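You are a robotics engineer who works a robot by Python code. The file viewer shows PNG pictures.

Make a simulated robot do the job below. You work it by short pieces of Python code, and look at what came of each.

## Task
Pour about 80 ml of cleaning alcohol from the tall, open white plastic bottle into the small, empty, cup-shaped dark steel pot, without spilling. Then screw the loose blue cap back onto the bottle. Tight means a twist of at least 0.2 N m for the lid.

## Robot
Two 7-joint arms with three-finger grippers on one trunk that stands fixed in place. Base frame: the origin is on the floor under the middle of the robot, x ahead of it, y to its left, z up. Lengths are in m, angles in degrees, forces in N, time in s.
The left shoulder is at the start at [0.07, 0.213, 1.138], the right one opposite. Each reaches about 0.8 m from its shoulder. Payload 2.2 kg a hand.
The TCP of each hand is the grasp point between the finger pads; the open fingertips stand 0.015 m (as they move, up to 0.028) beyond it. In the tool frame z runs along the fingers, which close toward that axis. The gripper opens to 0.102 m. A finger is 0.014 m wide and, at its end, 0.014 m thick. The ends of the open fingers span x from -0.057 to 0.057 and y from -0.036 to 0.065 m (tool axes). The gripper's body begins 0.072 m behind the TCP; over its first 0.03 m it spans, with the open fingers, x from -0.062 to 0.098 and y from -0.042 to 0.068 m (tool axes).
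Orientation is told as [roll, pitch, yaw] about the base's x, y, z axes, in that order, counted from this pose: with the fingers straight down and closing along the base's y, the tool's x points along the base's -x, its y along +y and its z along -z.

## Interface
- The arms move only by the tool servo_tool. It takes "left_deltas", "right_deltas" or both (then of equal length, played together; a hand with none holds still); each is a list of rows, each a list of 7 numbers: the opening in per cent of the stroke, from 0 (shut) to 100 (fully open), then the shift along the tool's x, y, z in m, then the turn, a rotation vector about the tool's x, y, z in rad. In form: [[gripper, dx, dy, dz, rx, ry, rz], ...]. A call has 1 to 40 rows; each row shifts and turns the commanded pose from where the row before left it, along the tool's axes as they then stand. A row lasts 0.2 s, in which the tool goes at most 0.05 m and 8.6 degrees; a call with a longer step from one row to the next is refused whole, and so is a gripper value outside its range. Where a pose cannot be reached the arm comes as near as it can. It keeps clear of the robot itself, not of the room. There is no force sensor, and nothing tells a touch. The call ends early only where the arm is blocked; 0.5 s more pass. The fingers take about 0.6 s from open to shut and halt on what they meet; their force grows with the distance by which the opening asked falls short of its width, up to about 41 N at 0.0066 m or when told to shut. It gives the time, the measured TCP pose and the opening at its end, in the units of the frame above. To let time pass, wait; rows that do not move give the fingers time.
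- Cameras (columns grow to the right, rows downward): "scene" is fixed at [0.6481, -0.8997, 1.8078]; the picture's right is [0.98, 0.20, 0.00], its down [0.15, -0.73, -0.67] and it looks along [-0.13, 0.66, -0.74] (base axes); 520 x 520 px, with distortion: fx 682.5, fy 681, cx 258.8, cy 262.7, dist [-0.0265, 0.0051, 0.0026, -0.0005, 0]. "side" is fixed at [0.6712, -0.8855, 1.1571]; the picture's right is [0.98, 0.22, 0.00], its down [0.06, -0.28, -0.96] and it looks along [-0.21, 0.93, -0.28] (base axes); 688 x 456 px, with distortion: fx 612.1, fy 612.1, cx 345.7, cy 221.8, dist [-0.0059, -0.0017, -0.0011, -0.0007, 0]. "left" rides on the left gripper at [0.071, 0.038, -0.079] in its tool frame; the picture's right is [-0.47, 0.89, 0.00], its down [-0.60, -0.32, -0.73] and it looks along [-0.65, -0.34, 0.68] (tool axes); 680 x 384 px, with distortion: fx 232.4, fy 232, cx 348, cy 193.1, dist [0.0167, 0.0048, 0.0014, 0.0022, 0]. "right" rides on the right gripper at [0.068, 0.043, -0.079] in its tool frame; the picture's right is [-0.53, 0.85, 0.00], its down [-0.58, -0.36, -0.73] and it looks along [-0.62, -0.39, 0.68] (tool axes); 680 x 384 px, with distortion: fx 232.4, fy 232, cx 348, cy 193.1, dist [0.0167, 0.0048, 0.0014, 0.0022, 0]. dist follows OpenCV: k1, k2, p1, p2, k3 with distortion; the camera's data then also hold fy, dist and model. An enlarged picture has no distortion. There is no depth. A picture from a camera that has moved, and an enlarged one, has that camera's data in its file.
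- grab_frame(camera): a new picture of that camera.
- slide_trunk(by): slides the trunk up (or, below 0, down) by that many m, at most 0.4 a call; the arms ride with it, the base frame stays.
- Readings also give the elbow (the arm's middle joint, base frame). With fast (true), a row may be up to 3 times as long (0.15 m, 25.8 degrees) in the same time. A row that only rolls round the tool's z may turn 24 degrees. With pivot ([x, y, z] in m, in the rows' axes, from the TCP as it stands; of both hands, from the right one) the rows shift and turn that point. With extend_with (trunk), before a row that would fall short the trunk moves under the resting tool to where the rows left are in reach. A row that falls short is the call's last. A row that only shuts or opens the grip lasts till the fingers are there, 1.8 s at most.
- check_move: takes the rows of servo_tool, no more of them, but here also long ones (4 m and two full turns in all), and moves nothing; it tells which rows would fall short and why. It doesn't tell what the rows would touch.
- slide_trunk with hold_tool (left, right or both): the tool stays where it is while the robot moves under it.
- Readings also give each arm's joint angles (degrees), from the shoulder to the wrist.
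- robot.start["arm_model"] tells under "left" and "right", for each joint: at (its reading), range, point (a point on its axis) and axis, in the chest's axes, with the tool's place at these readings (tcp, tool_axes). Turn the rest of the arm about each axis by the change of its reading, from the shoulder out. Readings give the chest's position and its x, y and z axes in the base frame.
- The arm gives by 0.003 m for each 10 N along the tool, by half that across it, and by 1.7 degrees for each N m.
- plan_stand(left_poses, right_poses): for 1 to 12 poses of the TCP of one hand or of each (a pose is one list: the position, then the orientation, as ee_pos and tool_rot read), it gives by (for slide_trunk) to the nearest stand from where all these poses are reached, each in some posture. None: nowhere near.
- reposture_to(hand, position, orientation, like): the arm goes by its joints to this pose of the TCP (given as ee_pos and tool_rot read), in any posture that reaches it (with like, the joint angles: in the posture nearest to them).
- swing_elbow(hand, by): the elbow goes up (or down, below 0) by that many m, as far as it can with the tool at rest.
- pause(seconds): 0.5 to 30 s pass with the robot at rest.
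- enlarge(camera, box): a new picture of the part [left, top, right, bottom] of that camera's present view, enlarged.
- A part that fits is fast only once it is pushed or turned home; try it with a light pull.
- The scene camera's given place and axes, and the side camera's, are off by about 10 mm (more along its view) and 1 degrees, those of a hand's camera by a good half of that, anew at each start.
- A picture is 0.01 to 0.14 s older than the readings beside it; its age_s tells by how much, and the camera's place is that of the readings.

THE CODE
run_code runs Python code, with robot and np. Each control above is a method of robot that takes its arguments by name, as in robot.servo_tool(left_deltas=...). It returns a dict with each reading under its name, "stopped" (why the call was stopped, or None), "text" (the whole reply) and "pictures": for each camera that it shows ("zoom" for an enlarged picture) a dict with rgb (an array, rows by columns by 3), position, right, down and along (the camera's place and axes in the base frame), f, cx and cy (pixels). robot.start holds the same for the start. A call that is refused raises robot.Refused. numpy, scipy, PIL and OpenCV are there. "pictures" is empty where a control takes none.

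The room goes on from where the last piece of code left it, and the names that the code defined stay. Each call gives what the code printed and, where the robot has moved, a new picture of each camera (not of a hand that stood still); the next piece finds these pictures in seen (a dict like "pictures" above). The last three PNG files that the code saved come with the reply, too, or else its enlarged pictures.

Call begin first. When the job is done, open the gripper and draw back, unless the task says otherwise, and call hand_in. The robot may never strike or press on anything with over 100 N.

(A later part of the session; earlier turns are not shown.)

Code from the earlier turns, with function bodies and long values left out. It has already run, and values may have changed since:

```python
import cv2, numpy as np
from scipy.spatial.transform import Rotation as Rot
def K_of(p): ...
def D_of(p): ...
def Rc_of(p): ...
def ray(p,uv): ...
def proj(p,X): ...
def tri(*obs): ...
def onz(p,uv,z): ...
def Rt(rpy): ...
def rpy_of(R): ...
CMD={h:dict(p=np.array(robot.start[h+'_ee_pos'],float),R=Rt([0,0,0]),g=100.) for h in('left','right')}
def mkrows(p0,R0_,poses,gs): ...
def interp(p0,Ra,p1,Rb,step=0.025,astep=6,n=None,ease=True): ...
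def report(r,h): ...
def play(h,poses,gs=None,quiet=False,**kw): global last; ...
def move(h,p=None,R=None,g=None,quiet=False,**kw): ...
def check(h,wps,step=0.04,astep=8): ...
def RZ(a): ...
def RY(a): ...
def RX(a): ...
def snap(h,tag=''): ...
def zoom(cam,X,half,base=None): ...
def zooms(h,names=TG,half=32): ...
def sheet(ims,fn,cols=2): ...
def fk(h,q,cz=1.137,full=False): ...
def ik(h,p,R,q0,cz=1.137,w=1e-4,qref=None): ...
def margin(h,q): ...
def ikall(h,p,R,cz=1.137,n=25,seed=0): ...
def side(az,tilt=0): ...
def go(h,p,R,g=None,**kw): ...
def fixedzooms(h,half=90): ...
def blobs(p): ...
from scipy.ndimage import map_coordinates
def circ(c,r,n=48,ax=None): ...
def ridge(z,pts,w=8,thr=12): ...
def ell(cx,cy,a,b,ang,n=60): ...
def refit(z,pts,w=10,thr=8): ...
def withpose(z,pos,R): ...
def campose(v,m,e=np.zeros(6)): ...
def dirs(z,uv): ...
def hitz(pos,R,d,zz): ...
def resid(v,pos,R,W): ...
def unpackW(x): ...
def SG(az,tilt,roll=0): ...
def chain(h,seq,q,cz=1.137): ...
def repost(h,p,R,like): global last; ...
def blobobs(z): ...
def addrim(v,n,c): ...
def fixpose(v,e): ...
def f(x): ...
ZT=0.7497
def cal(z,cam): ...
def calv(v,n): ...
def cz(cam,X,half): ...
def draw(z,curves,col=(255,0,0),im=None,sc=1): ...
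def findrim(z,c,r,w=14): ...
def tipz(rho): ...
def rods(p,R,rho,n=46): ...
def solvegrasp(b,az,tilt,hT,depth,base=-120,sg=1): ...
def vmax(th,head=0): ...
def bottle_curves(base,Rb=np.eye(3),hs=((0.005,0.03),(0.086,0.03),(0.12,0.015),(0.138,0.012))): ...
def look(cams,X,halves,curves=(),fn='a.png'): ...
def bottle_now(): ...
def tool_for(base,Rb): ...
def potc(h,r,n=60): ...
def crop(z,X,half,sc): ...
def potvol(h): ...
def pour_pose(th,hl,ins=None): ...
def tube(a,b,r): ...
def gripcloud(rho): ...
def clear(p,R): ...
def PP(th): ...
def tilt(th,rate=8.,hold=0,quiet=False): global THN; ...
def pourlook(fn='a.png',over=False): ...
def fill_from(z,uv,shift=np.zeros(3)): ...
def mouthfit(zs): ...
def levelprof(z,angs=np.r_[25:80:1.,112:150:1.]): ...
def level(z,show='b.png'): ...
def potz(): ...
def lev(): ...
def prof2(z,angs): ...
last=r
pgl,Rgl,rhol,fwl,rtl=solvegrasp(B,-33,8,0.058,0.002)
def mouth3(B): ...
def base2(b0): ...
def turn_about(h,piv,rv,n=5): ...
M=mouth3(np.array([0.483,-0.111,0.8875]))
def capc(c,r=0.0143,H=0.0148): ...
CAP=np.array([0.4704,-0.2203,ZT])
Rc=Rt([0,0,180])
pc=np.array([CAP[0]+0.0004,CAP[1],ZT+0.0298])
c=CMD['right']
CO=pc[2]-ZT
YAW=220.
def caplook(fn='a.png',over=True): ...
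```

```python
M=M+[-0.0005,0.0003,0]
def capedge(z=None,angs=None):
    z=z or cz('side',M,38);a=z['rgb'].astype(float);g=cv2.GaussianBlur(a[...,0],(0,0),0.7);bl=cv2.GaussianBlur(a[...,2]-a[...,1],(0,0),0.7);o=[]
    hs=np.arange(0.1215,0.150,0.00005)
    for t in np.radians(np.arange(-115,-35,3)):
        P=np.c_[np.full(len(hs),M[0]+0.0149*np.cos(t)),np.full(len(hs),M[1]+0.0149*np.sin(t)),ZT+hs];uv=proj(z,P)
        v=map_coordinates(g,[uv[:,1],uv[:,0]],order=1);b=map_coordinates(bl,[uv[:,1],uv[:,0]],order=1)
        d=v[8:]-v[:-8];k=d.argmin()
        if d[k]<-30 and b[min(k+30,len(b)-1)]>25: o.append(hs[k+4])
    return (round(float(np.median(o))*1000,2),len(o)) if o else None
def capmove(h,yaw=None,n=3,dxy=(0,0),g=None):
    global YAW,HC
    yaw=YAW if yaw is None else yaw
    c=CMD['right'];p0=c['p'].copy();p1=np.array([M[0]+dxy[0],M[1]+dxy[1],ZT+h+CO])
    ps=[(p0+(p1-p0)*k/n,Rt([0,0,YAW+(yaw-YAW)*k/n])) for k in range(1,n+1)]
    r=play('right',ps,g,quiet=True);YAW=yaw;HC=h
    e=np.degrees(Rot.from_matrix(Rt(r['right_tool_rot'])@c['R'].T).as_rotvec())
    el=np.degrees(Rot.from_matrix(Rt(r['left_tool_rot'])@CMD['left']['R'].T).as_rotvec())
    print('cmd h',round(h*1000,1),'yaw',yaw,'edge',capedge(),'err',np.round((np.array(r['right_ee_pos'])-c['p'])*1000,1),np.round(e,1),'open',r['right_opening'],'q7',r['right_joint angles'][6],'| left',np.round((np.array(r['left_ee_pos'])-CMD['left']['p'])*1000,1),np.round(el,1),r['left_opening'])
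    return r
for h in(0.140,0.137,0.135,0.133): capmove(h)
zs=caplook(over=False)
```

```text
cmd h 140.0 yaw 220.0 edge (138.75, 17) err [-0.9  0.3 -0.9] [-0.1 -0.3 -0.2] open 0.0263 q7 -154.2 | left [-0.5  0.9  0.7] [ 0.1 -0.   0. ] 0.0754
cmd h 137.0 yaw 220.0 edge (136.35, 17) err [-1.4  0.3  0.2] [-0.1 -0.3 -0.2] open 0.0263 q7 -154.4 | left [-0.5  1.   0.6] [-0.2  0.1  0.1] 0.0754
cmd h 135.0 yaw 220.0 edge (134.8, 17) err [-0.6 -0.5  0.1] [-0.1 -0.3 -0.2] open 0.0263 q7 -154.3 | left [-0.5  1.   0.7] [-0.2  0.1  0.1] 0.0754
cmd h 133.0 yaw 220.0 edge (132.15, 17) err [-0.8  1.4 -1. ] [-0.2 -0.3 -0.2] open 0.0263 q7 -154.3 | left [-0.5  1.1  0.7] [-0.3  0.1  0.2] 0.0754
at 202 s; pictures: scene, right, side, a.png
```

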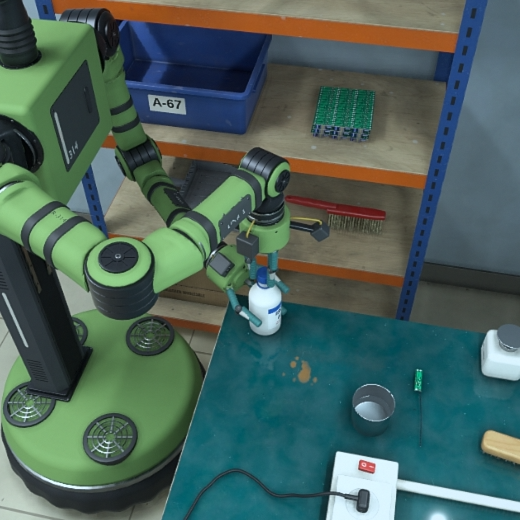

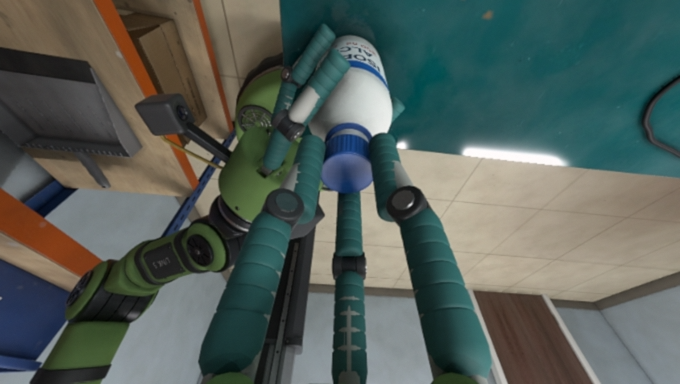

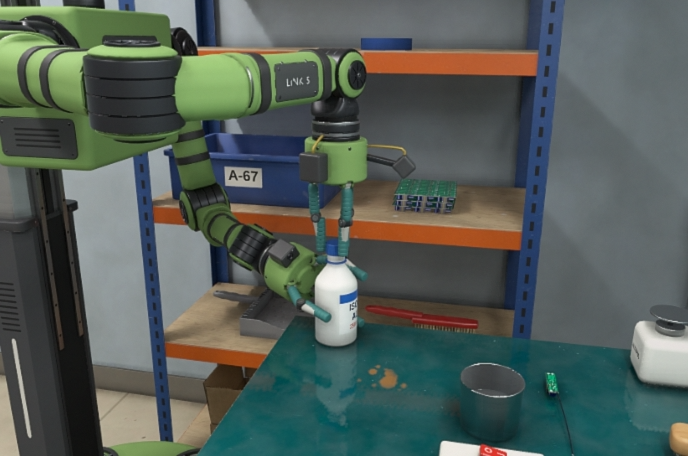

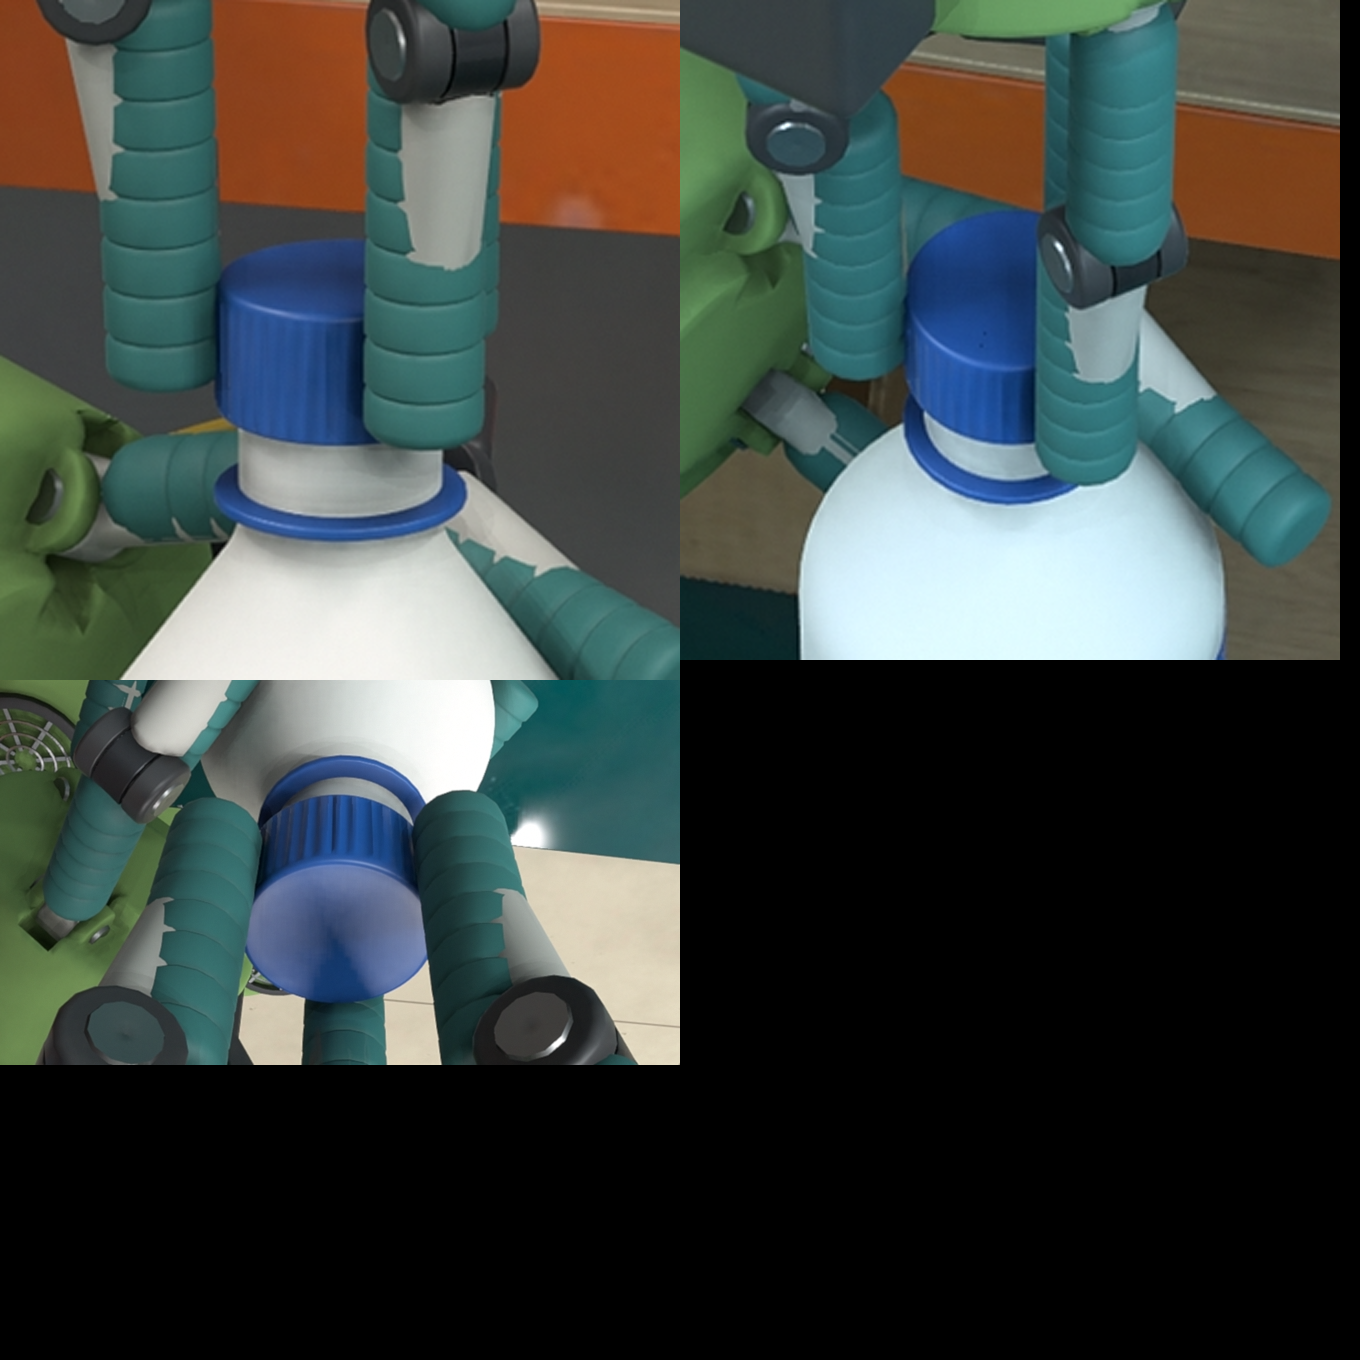

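```python
for h in(0.1315,0.130,0.1285,0.127):
    capmove(h);e=capedge()
    if e and e[0]-h*1000>0.8: break
zs=caplook(over=False)
```

```text
cmd h 131.5 yaw 220.0 edge (131.5, 18) err [-1.3  0.7  0.1] [-0.3 -0.1 -0.2] open 0.0263 q7 -154.4 | left [-0.4  1.2  0.7] [-0.3  0.2  0. ] 0.0754
cmd h 130.0 yaw 220.0 edge (129.8, 17) err [-0.2  1.1  1. ] [-0.2 -0.2 -0.2] open 0.0263 q7 -154.4 | left [-0.4  1.3  0.7] [-0.3  0.2  0. ] 0.0754
cmd h 128.5 yaw 220.0 edge (128.65, 17) err [-0.9 -0.8  0.3] [-0.4  0.  -0.2] open 0.0263 q7 -154.5 | left [-0.4  1.3  0.8] [-0.  -0.   0.1] 0.0754
cmd h 127.0 yaw 220.0 edge (128.55, 17) err [-0.4 -0.9  1.7] [-0.2  0.1 -0.1] open 0.0263 q7 -154.9 | left [-0.2  1.4  0.7] [0.  0.1 0. ] 0.0754
at 206 s; pictures: scene, right, side, a.png
```

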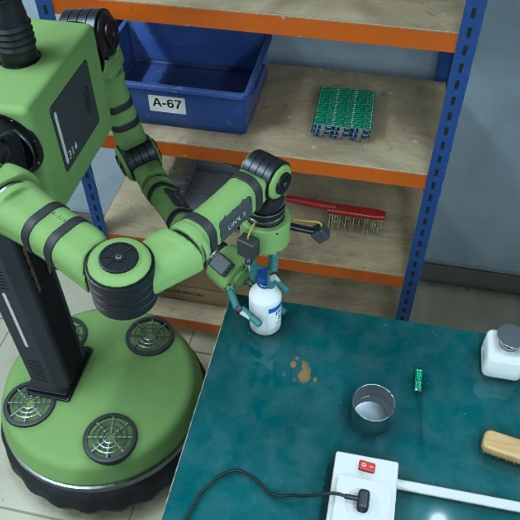

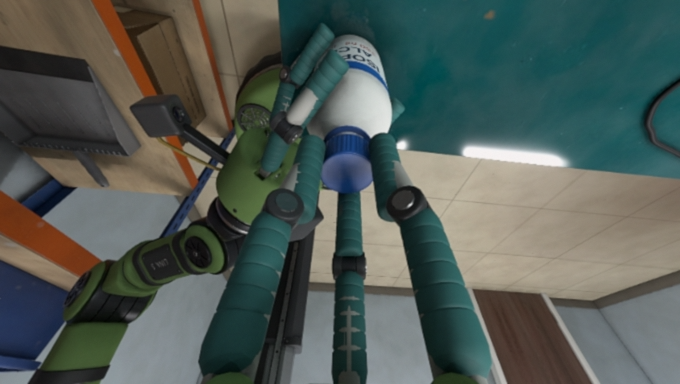

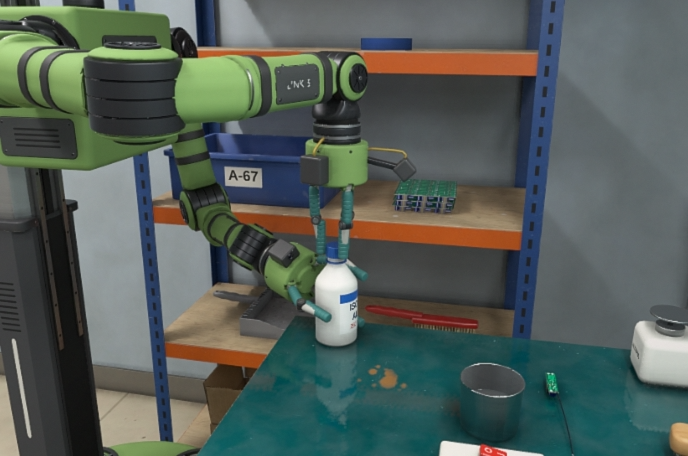

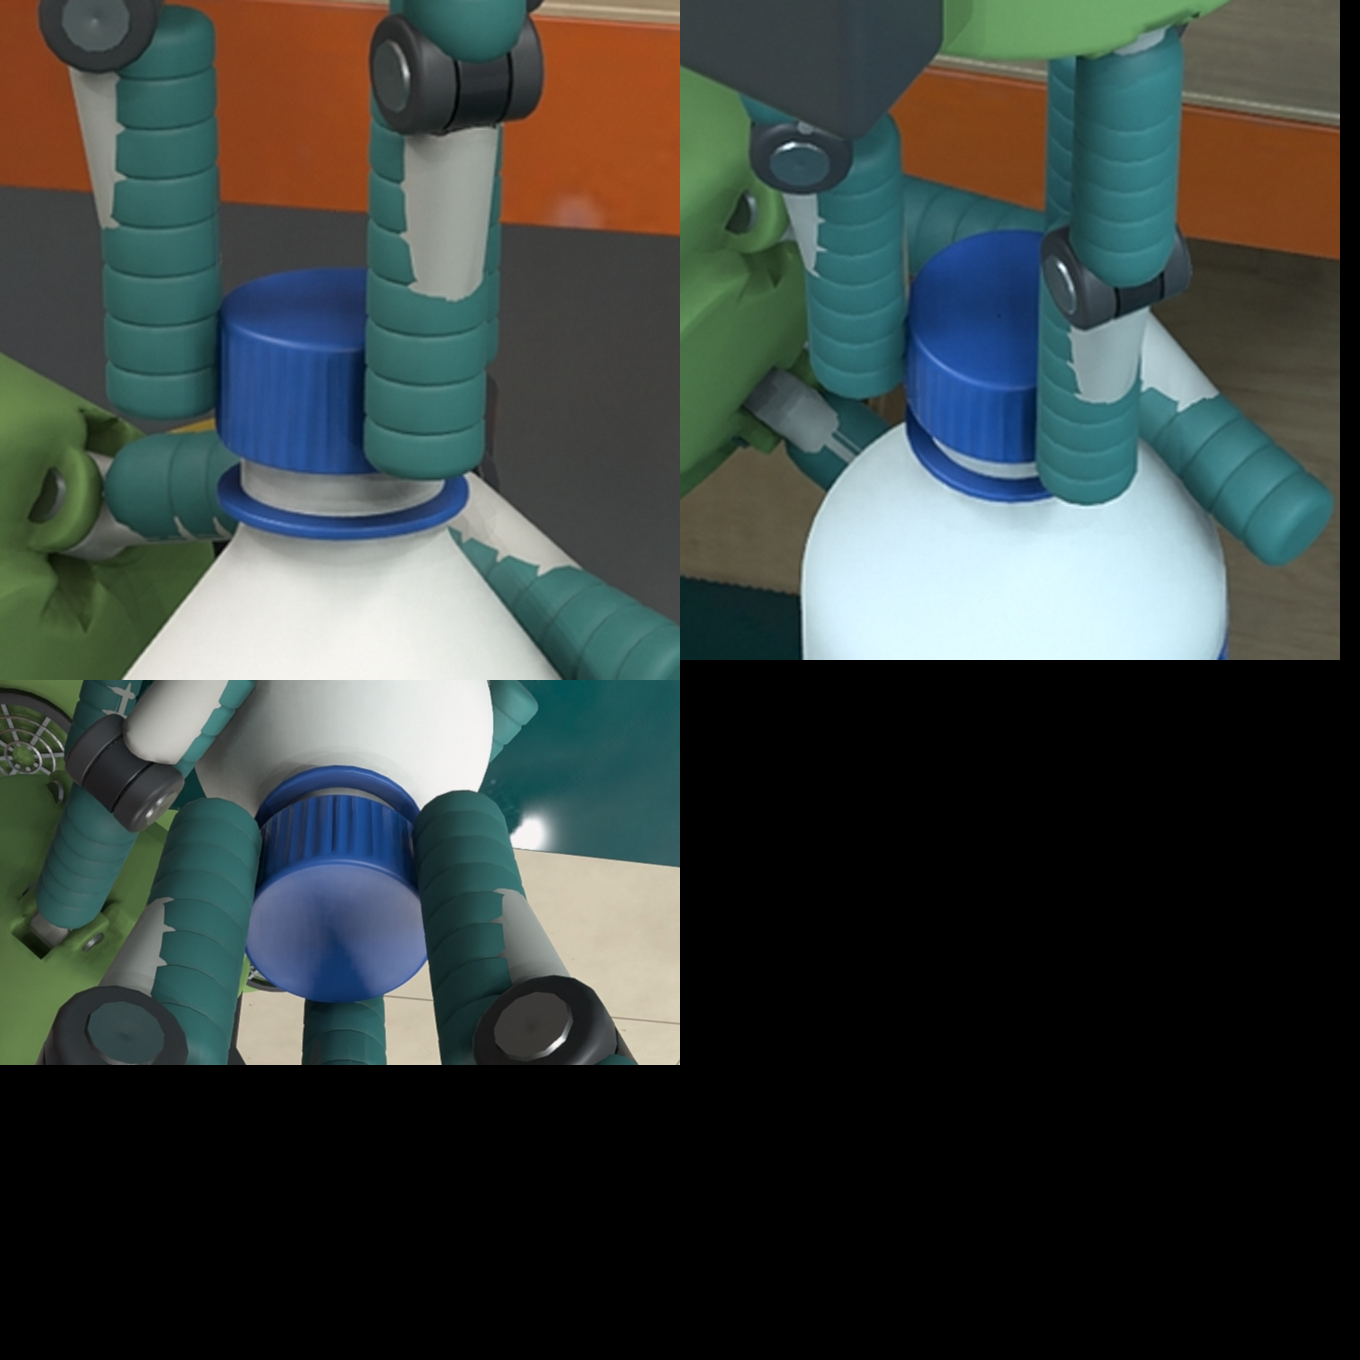

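```python
def ribs(z=None):
    c=CMD['right'];z=z or cz('right',c['p']+c['R'][:,2]*0.022,36);g=z['rgb'][...,2].astype(float)
    a=np.radians(np.arange(-8,72,0.25));o=[]
    for zz in np.arange(0.020,0.027,0.001):
        uv=proj(z,c['p']+np.c_[0.015*np.cos(a),0.015*np.sin(a),np.full(len(a),zz)]@c['R'].T);o.append(map_coordinates(g,[uv[:,1],uv[:,0]],order=1))
    v=np.mean(o,0);from scipy.ndimage import gaussian_filter1d as gf
    return v/gf(v,24)-1,z
def labelang():
    z=cz('side',[M[0],M[1],ZT+0.07],40);g=z['rgb'][...,0].astype(float);a=np.radians(np.arange(-150,0,0.1));o=[]
    for h in(0.072,0.074,0.076):
        uv=proj(z,np.c_[M[0]+0.0302*np.cos(a),M[1]+0.0302*np.sin(a),np.full(len(a),ZT+h)]);o.append(map_coordinates(g,[uv[:,1],uv[:,0]],order=1))
    v=np.mean(o,0);d=v[10:]-v[:-10];return round(float(np.degrees(a[d.argmin()+5])),1)
r0,z0=ribs();w=np.hanning(len(r0));aa=np.radians(np.arange(-8,72,0.25))
NR=max(range(20,70),key=lambda n:abs((r0*w*np.exp(-1j*n*aa)).sum()));print('ribs',NR,'label',labelang())
def phase(v): s=(v*w*np.exp(-1j*NR*aa)).sum();return round(float(-np.degrees(np.angle(s))/NR),2),round(float(abs(s)),1)
print(phase(r0));RIB=[z0]
def turn(d,pitch=0.003,n=None):
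    capmove(HC-pitch*d/360,YAW-d,n=n or max(2,int(abs(d)/7.5)));v,z=ribs();RIB.append(z);print('     rib phase',phase(v),'label',labelang())
for k in range(4): turn(30)
zs=caplook(over=False)
```

```text
ribs 40 label -66.9
(-2.82, 15.5)
cmd h 126.8 yaw 190.0 edge (128.25, 8) err [-0.5 -0.9  1.6] [-0.1  0.1  0.2] open 0.0263 q7 -125.1 | left [-0.2  1.4  0.7] [0.  0.1 0. ] 0.0754
     rib phase (-2.92, 7.4) label -66.9
cmd h 126.5 yaw 160.0 edge (128.0, 20) err [-0.1 -0.2  1.6] [-0.2  0.1  0.4] open 0.0263 q7 -95.4 | left [-0.2  1.5  0.7] [-0.   0.2 -0.1] 0.0754
     rib phase (-3.75, 2.7) label -66.8
cmd h 126.2 yaw 130.0 edge (127.6, 24) err [-0.3 -0.3  1.4] [ 0.1 -0.1  0.1] open 0.0263 q7 -65.1 | left [-0.3  1.5  0.7] [ 0.   0.1 -0.1] 0.0754
     rib phase (3.22, 4.1) label -67.2
cmd h 126.0 yaw 100.0 edge (127.35, 17) err [-0.7 -0.7  2.2] [-0.  -0.3  0.4] open 0.0263 q7 -35.2 | left [-0.4  1.5  0.7] [-0.   0.  -0.1] 0.0754
     rib phase (3.54, 3.0) label -67.3
at 211 s; pictures: scene, right, side, a.png
```

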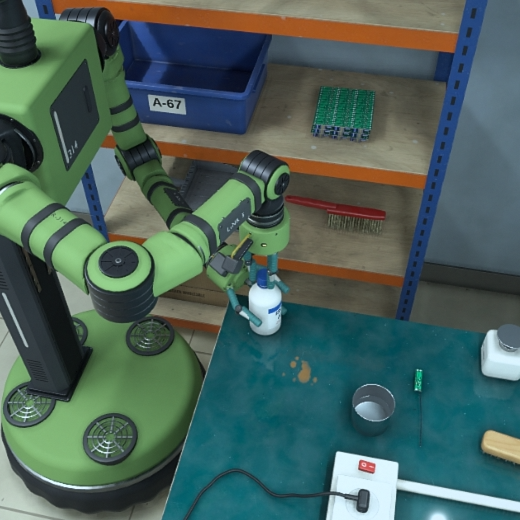

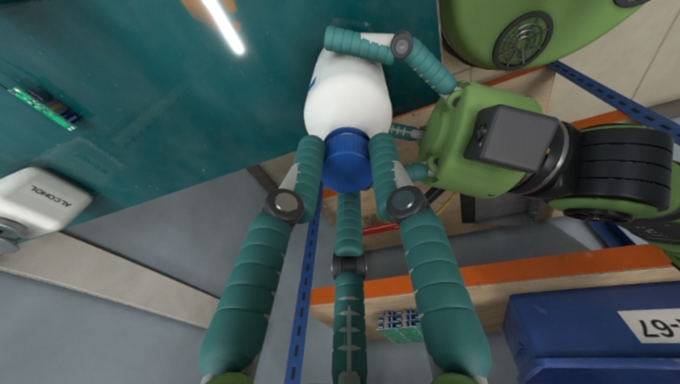

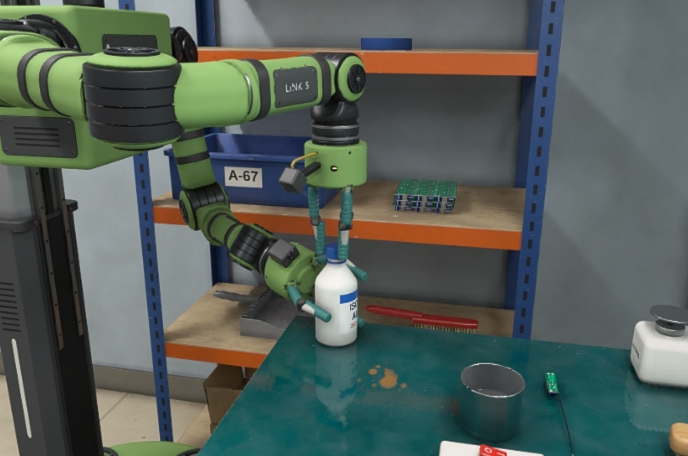

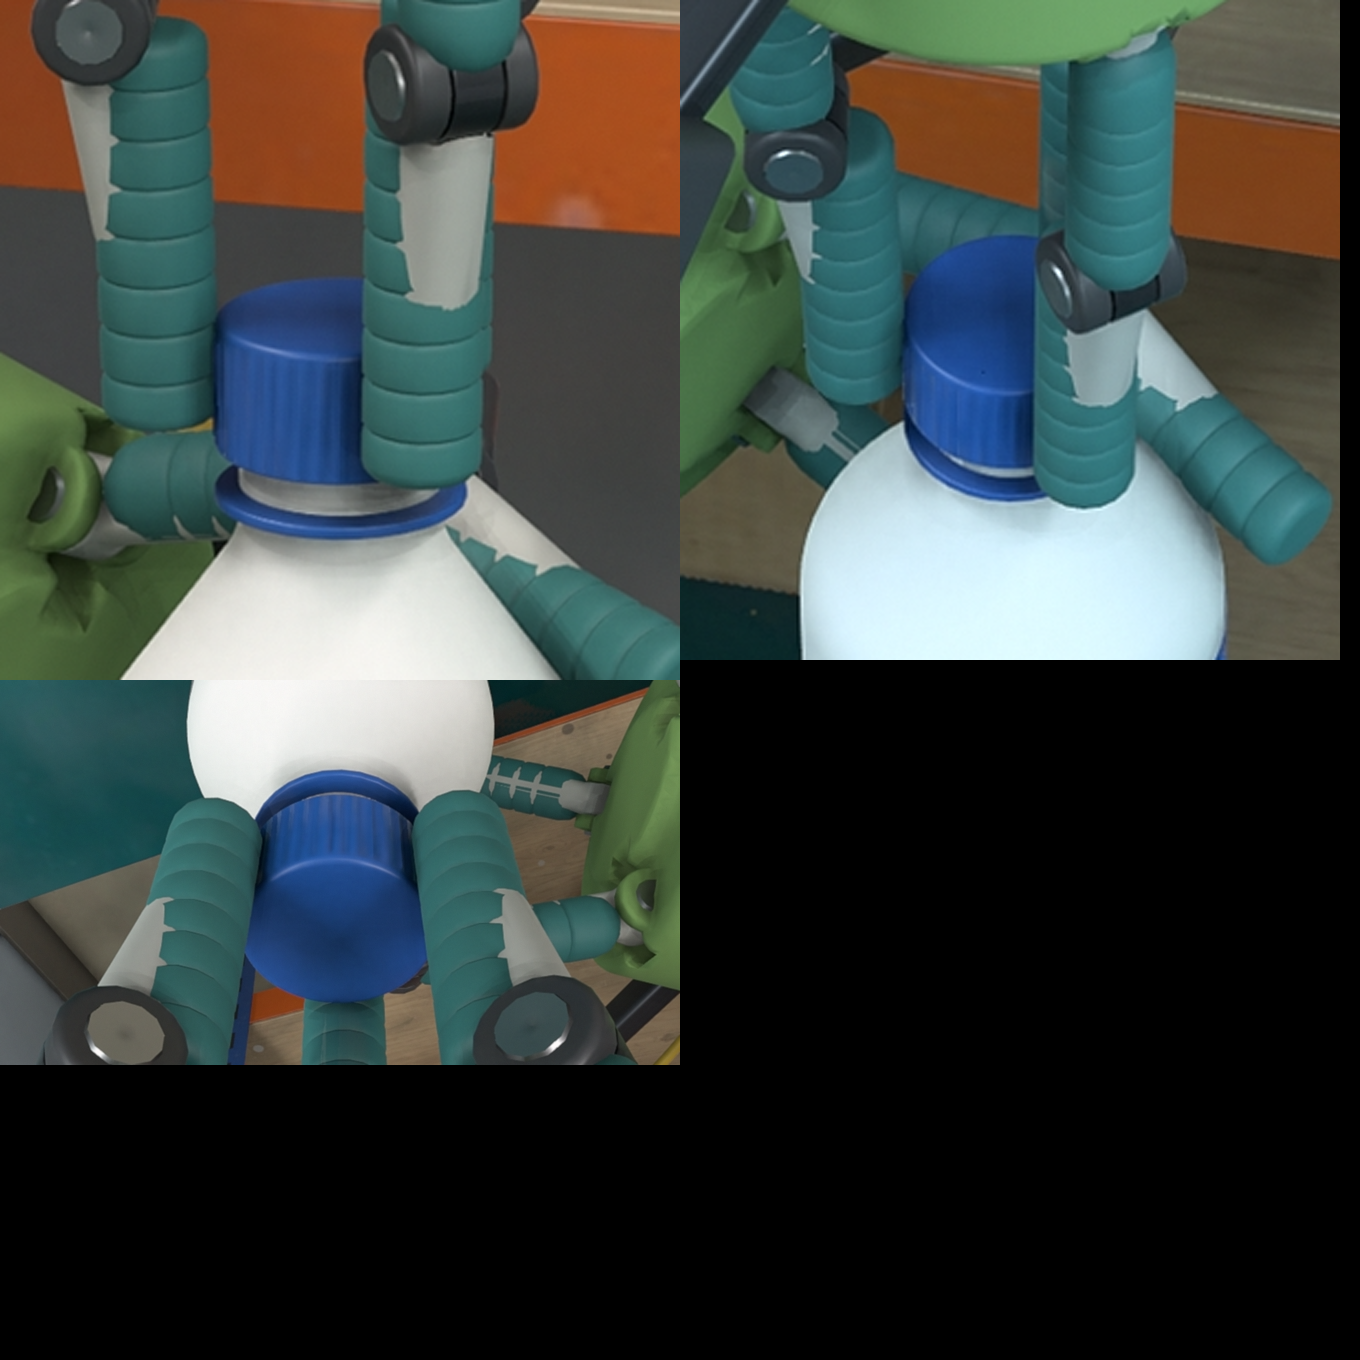

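```python
def zerr():
    return np.degrees(Rot.from_matrix(Rt(last['right_tool_rot'])@CMD['right']['R'].T).as_rotvec())[2]
for k in range(8):
    turn(20 if k>=3 else 30,pitch=0.003)
    if zerr()>0.9 or abs(labelang()+67)>2: break
zs=caplook(over=False)
```

```text
cmd h 125.8 yaw 70.0 edge (127.05, 9) err [-0.6 -0.4  2.1] [-0.2 -0.2  0.3] open 0.0263 q7 -5.2 | left [-1.6  1.2  0.9] [-0.   0.  -0.1] 0.0754
     rib phase (4.09, 2.2) label -67.3
cmd h 125.5 yaw 40.0 edge (126.52, 18) err [-1.8  0.4  0.6] [-0.  -0.3  0.3] open 0.0263 q7 24.9 | left [-1.7  1.1  0.9] [ 0.   0.1 -0.1] 0.0754
     rib phase (3.26, 4.0) label -67.4
cmd h 125.2 yaw 10.0 edge (126.05, 19) err [-1.7  0.   0.4] [-0.  -0.3  0.4] open 0.0263 q7 54.6 | left [-1.7  0.9  0.9] [ 0.2  0.1 -0. ] 0.0754
     rib phase (2.25, 9.1) label -67.8
cmd h 125.1 yaw -10.0 edge (125.9, 16) err [-1.1  0.3  1.9] [-0.1 -0.3  0.3] open 0.0263 q7 74.8 | left [-1.7  1.   0.9] [ 0.   0.1 -0.1] 0.0754
     rib phase (2.32, 15.2) label -67.8
cmd h 124.9 yaw -30.0 edge (141.6, 5) err [-1.   0.2  1.9] [-0.3 -0.1  0.4] open 0.0263 q7 94.4 | left [-1.8  0.9  0.9] [-0.   0.2 -0.1] 0.0754
     rib phase (2.73, 14.7) label -67.8
cmd h 124.8 yaw -50.0 edge (125.75, 8) err [-1.5  0.3  1.8] [-0.4 -0.3  0.8] open 0.0263 q7 114.2 | left [-2.   0.9  0.9] [-0.   0.  -0.7] 0.0754
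     rib phase (4.46, 7.1) label -69.2
at 217 s; pictures: scene, right, side, a.png
```

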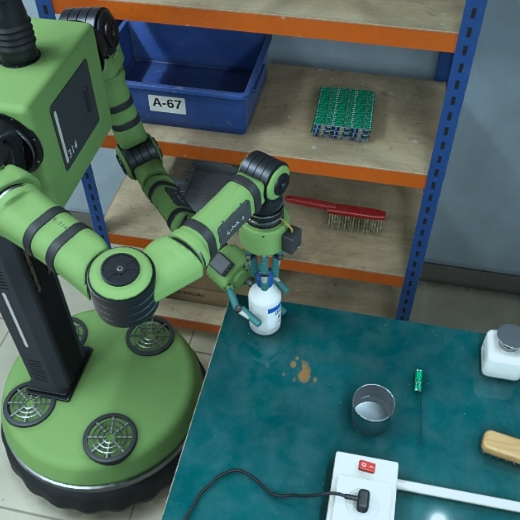

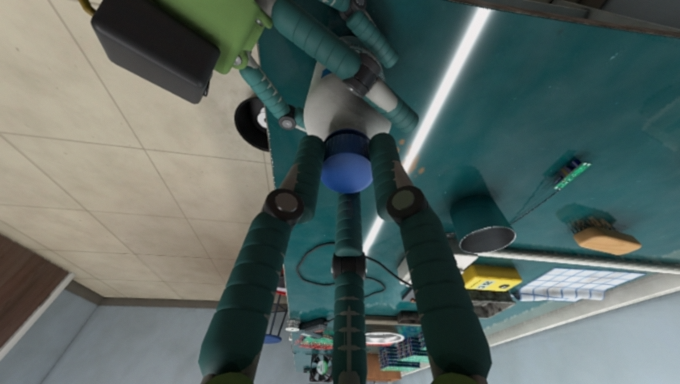

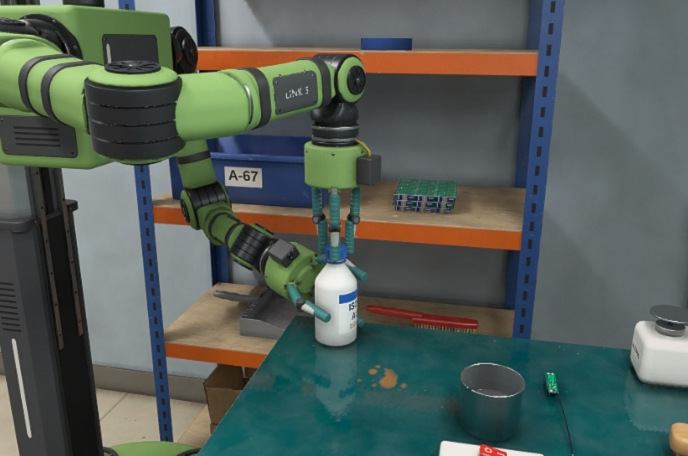

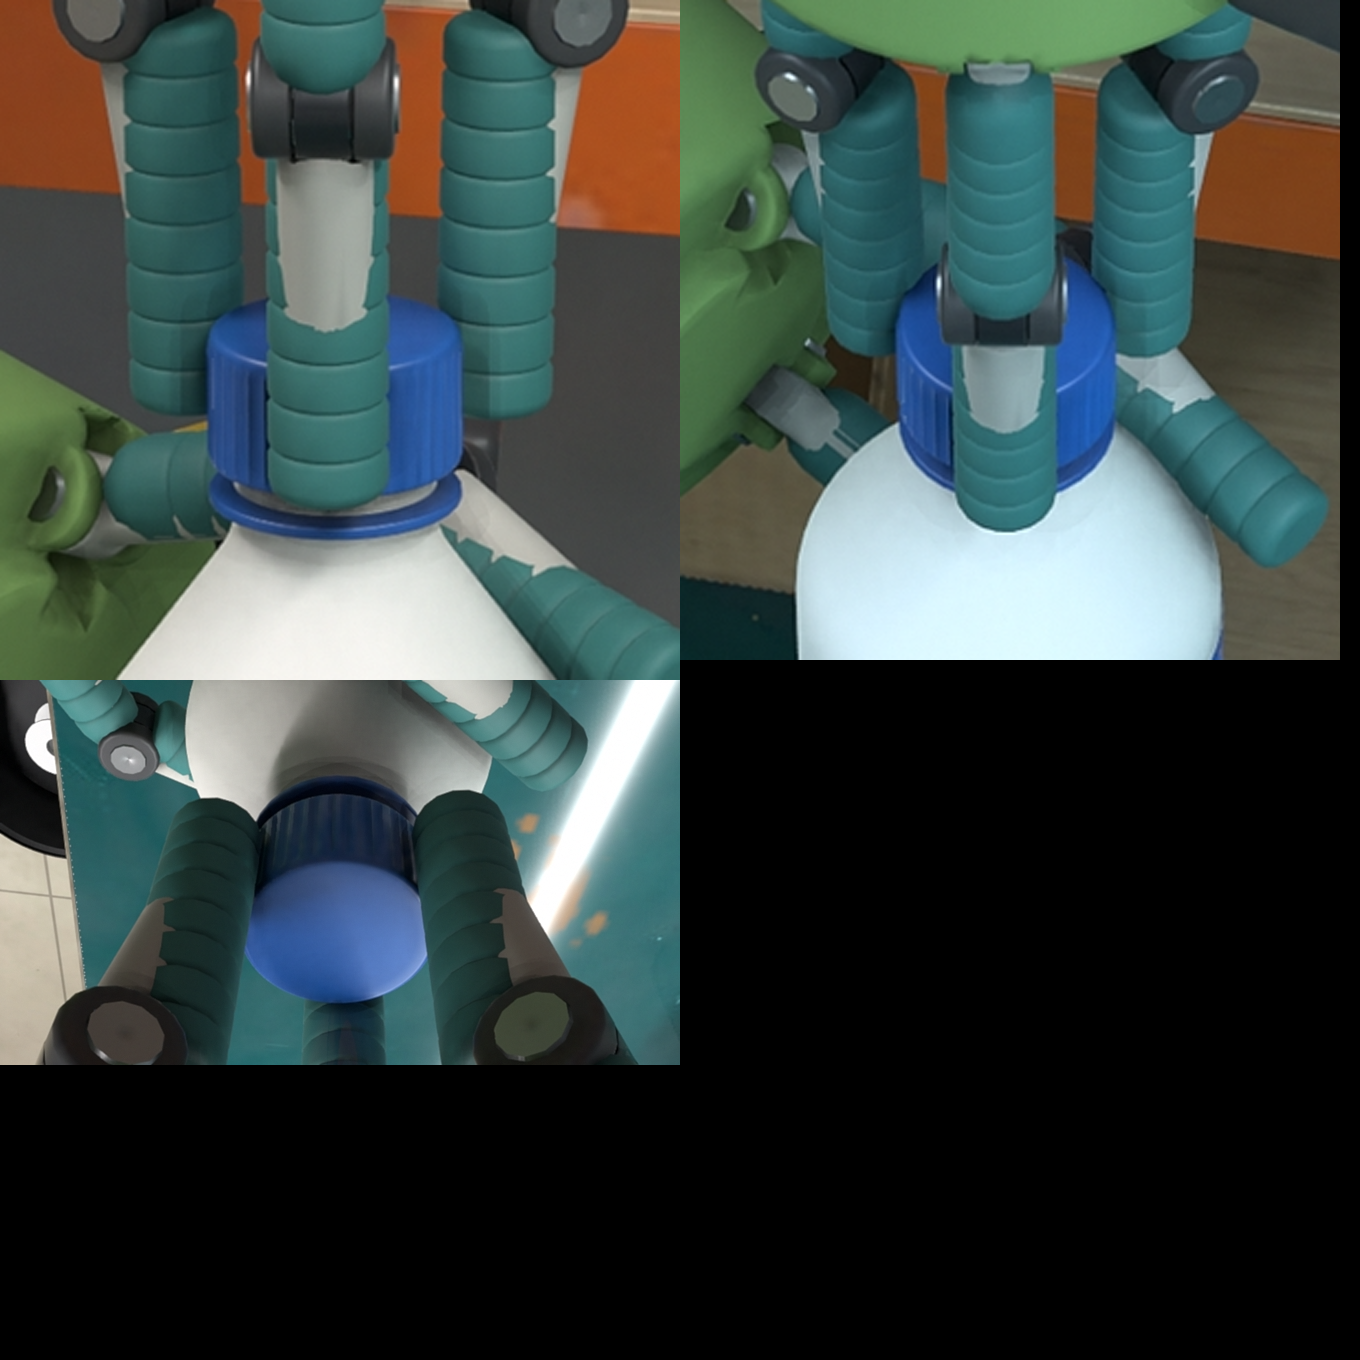

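```python
def lerr(): return np.degrees(Rot.from_matrix(Rt(last['left_tool_rot'])@CMD['left']['R'].T).as_rotvec())[2]
for k in range(3):
    turn(3,pitch=0.0,n=2);print('   right',round(zerr(),2),'left',round(lerr(),2))
    if zerr()>1.15 or lerr()<-1.05: break
sheet(RIB[-4:],'a.png')
```

```text
cmd h 124.8 yaw -53.0 edge (125.6, 8) err [-1.2  0.   1.8] [-0.2 -0.1  1.2] open 0.0263 q7 116.5 | left [-1.9  0.7  0.9] [-0.  0. -1.] 0.0754
     rib phase (-4.34, 6.4) label -69.2
   right 1.2 left -0.95
at 218 s; pictures: scene, side, a.png
```

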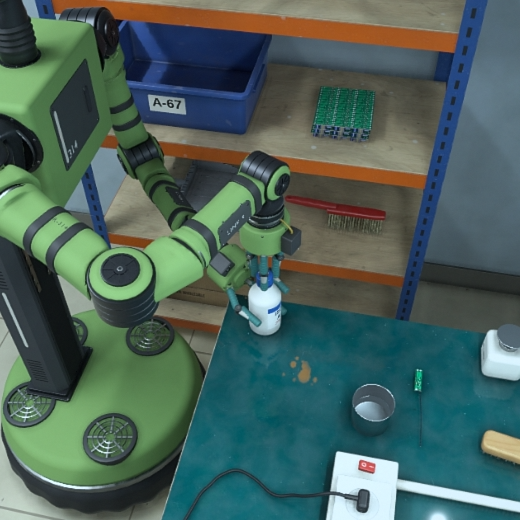

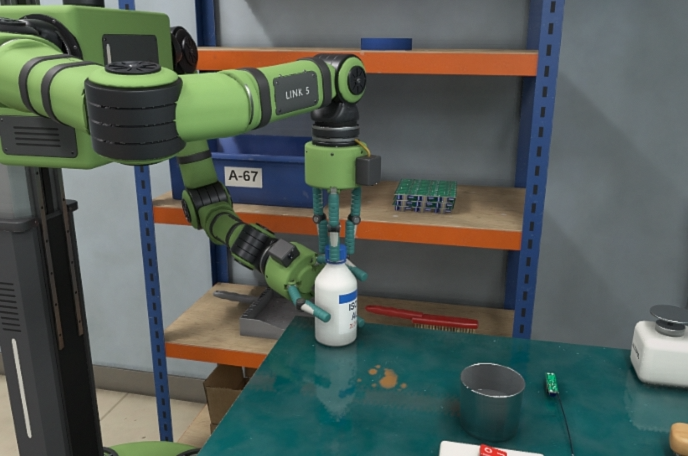

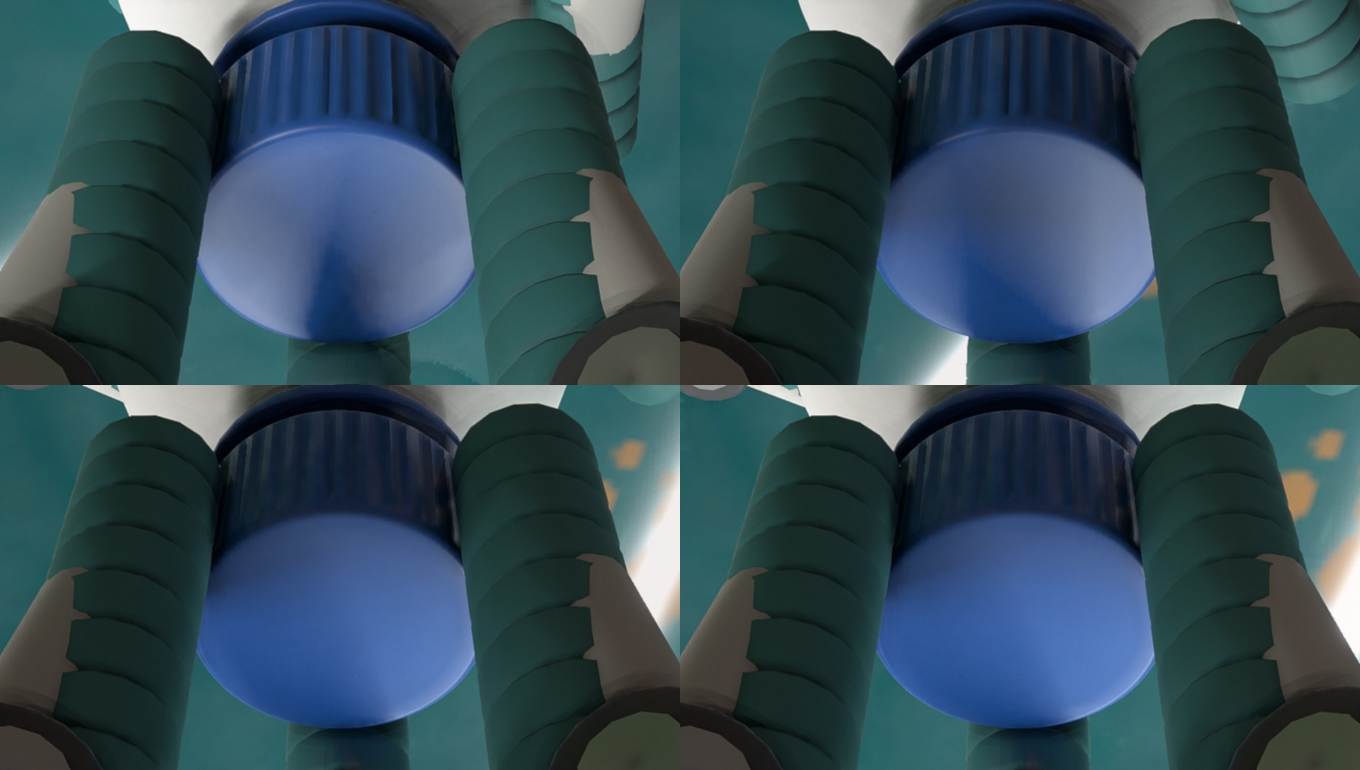

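```python
capmove(0.1257,YAW+1.2,n=2);za=crop(cz('side',M,38),M,170,2)
capmove(0.1287,n=3);zb=crop(cz('side',M,38),M,170,2)
capmove(0.1257,n=3)
c=CMD['right']
for g in(26,32,40,50): play('right',[(c['p'],c['R'])]*2,g,quiet=True)
move('right',c['p']+[0,0,0.06],n=8)
zc=crop(cz('side',M,38),M,170,2);zd=crop(cz('scene',M,44),M,150,2.2)
print('edge',capedge(),'label',labelang(),'left',lerr())
sheet([za,zb,zc,zd],'a.png')
```

```text
cmd h 125.7 yaw -51.8 edge (125.45, 8) err [-1.2 -0.1  0.9] [-0.2 -0.2  0.6] open 0.0263 q7 115.9 | left [-1.9  0.8  0.9] [ 0.1  0.1 -0.6] 0.0754
cmd h 128.7 yaw -51.8 edge (125.4, 8) err [-1.  -0.1 -2.1] [-0.2 -0.1  0.8] open 0.0263 q7 115.8 | left [-1.8  0.8  0.9] [ 0.1  0.2 -0.5] 0.0754
cmd h 125.7 yaw -51.8 edge (125.4, 8) err [-1.2 -0.1  0.9] [ 0.  -0.2  0.6] open 0.0263 q7 115.9 | left [-1.9  0.7  0.9] [ 0.1  0.1 -0.5] 0.0754
right t 226.3 pos [ 0.4814 -0.1107  0.9645] rpy [-0.2, -0.1, -51.8] err mm [-0.4  0.5 -0.7] deg [-0.2  0.1 -0. ] open 0.0487 q [85.3, 31.3, -76.5, 97.3, 87.4, -101.7, 117.0] elb [0.3423, -0.3461, 1.1246] chest z 1.1394  
edge (125.42, 16) label -67.8 left 0.006820906671638774
at 226 s; pictures: scene, right, side, a.png
```

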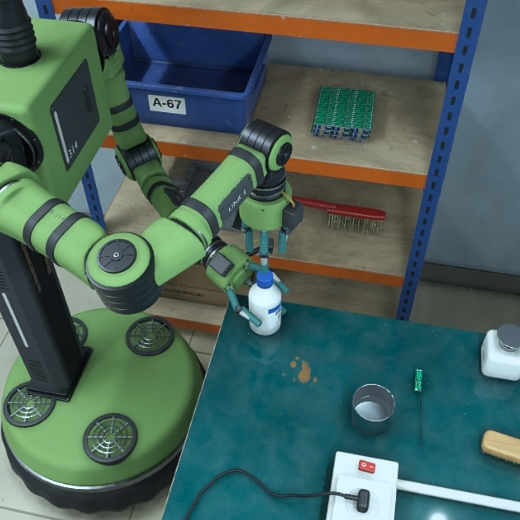

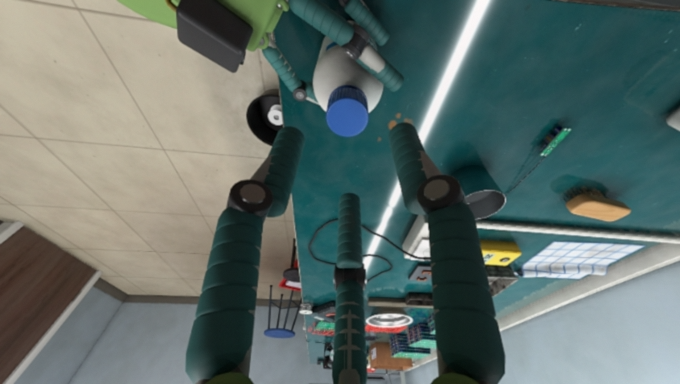

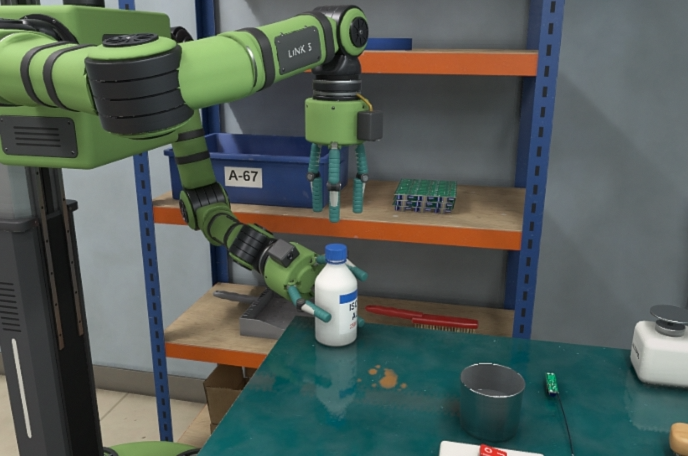

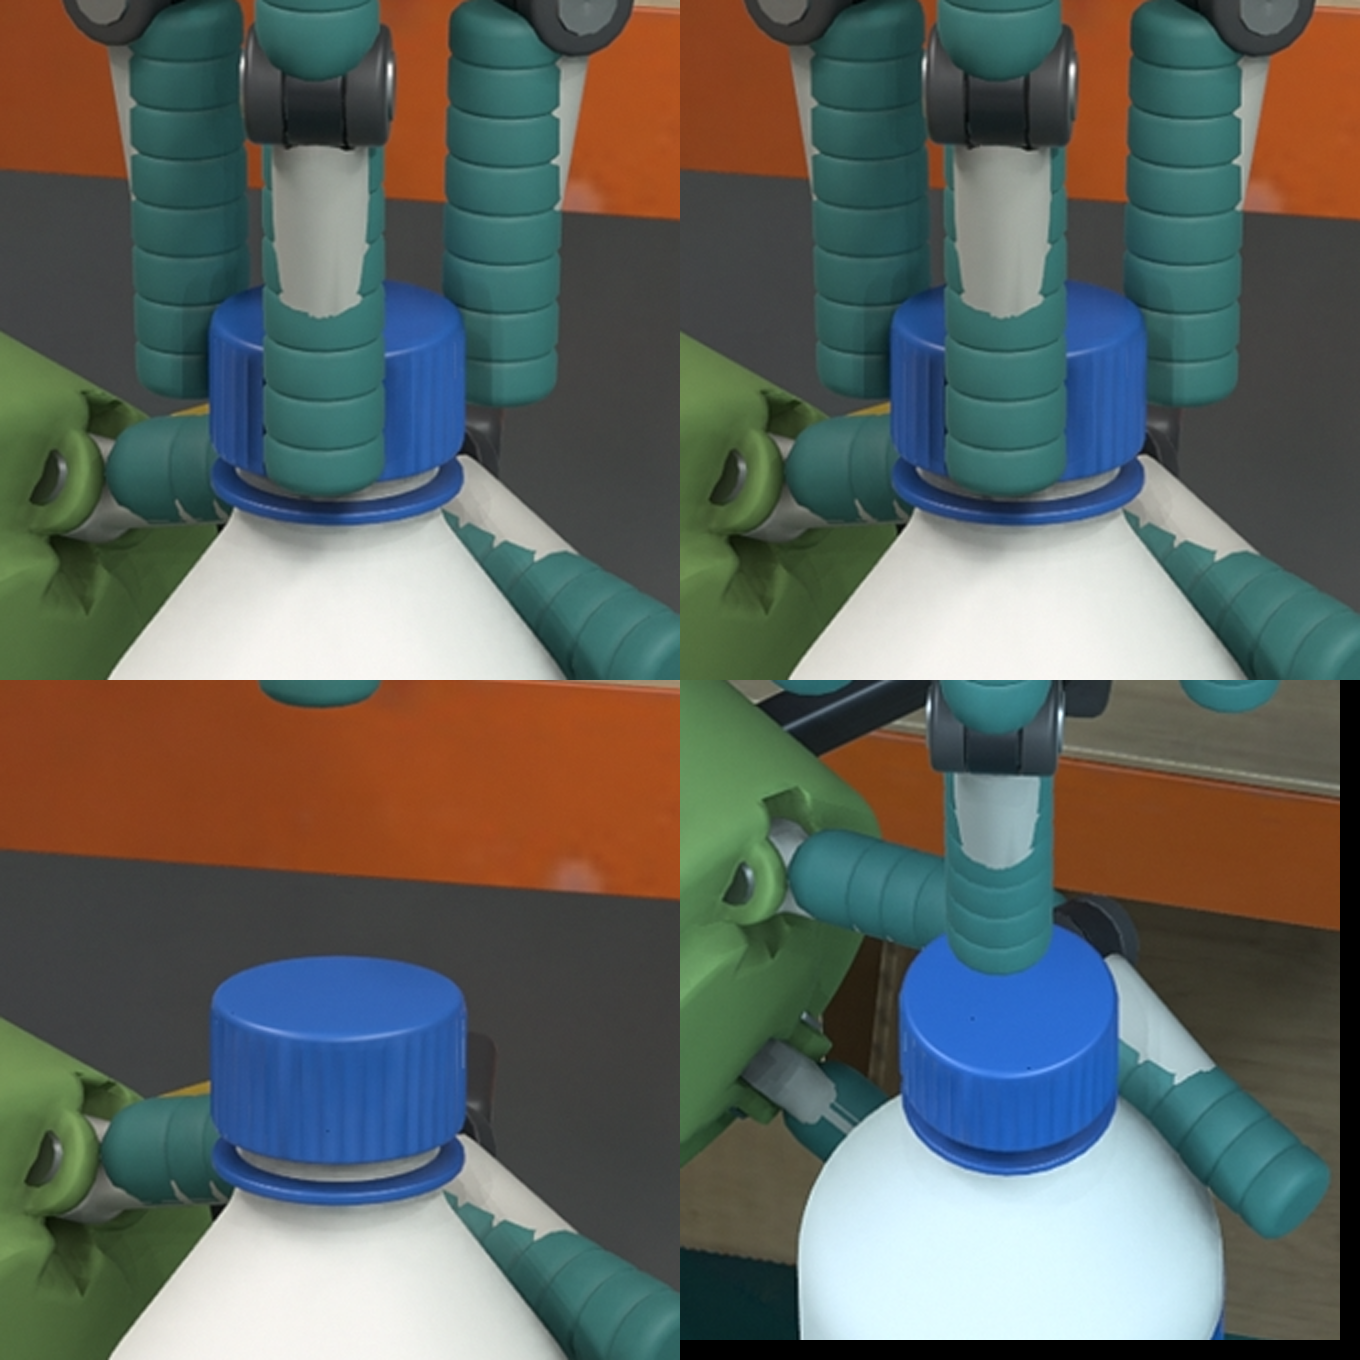

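```python
go('right',[0.46,-0.20,0.99],CMD['right']['R'],g=100)
go('right',[0.38,-0.33,1.0],Rt([0,0,0]))
c=CMD['left'];pl=c['p'].copy();Rl=c['R'].copy()
for g in(72,76,80,84): play('left',[(pl,Rl)]*2,g,quiet=True)
pl2=pl+[0,0,0.010]-0.002*rtl
play('left',interp(pl,Rl,pl2,Rl,n=4,ease=False)+[(pl2,Rl)]*2,[87.5,91,95,100,100,100])
go('left',pl2-0.08*fwl+[0,0,0.012],Rl,step=0.012)
zs=look(['side','scene'],[0.47,-0.105,0.82],[62,55],bottle_curves(np.r_[M[:2],ZT])[:2])
```

```text
3 every row is in reach
right t 228.0 pos [ 0.4589 -0.2003  0.988 ] rpy [-0.1, -0.2, -51.6] err mm [-1.1 -0.3 -2. ] deg [-0.22 -0.05  0.2 ] open 0.1 q [87.4, 47.2, -74.3, 105.8, 92.0, -103.9, 110.4] elb [0.2971, -0.4165, 1.1327] chest z 1.1373  
7 every row is in reach
right t 230.9 pos [ 0.3794 -0.3293  0.999 ] rpy [0.1, -0.2, -0.2] err mm [-0.6  0.7 -1. ] deg [ 0.1 -0.2 -0.2] open 0.1 q [83.8, 75.9, -67.4, 120.3, 97.2, -104.8, 45.3] elb [0.1724, -0.4988, 1.1362] chest z 1.1373  
left t 235.0 pos [ 0.489  -0.103   0.8184] rpy [81.5, -25.2, -119.2] err mm [-0.1 -0.2  1.2] deg [-0.18  0.13 -0.05] open 0.0999 q [8.5, 6.9, -50.7, 97.0, -41.1, -23.7, -12.2] elb [0.1333, 0.2282, 0.84] chest z 1.1373  
3 every row is in reach
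left t 237.5 pos [ 0.4231 -0.0582  0.8283] rpy [81.5, -25.1, -119.2] err mm [ 1.1  1.  -0.9] deg [-0.09  0.08 -0.05] open 0.0999 q [-2.5, 16.7, -50.7, 113.9, -42.8, -26.6, -13.4] elb [0.074, 0.2798, 0.8425] chest z 1.1373
at 237 s; pictures: scene, right, left, side, a.png
```

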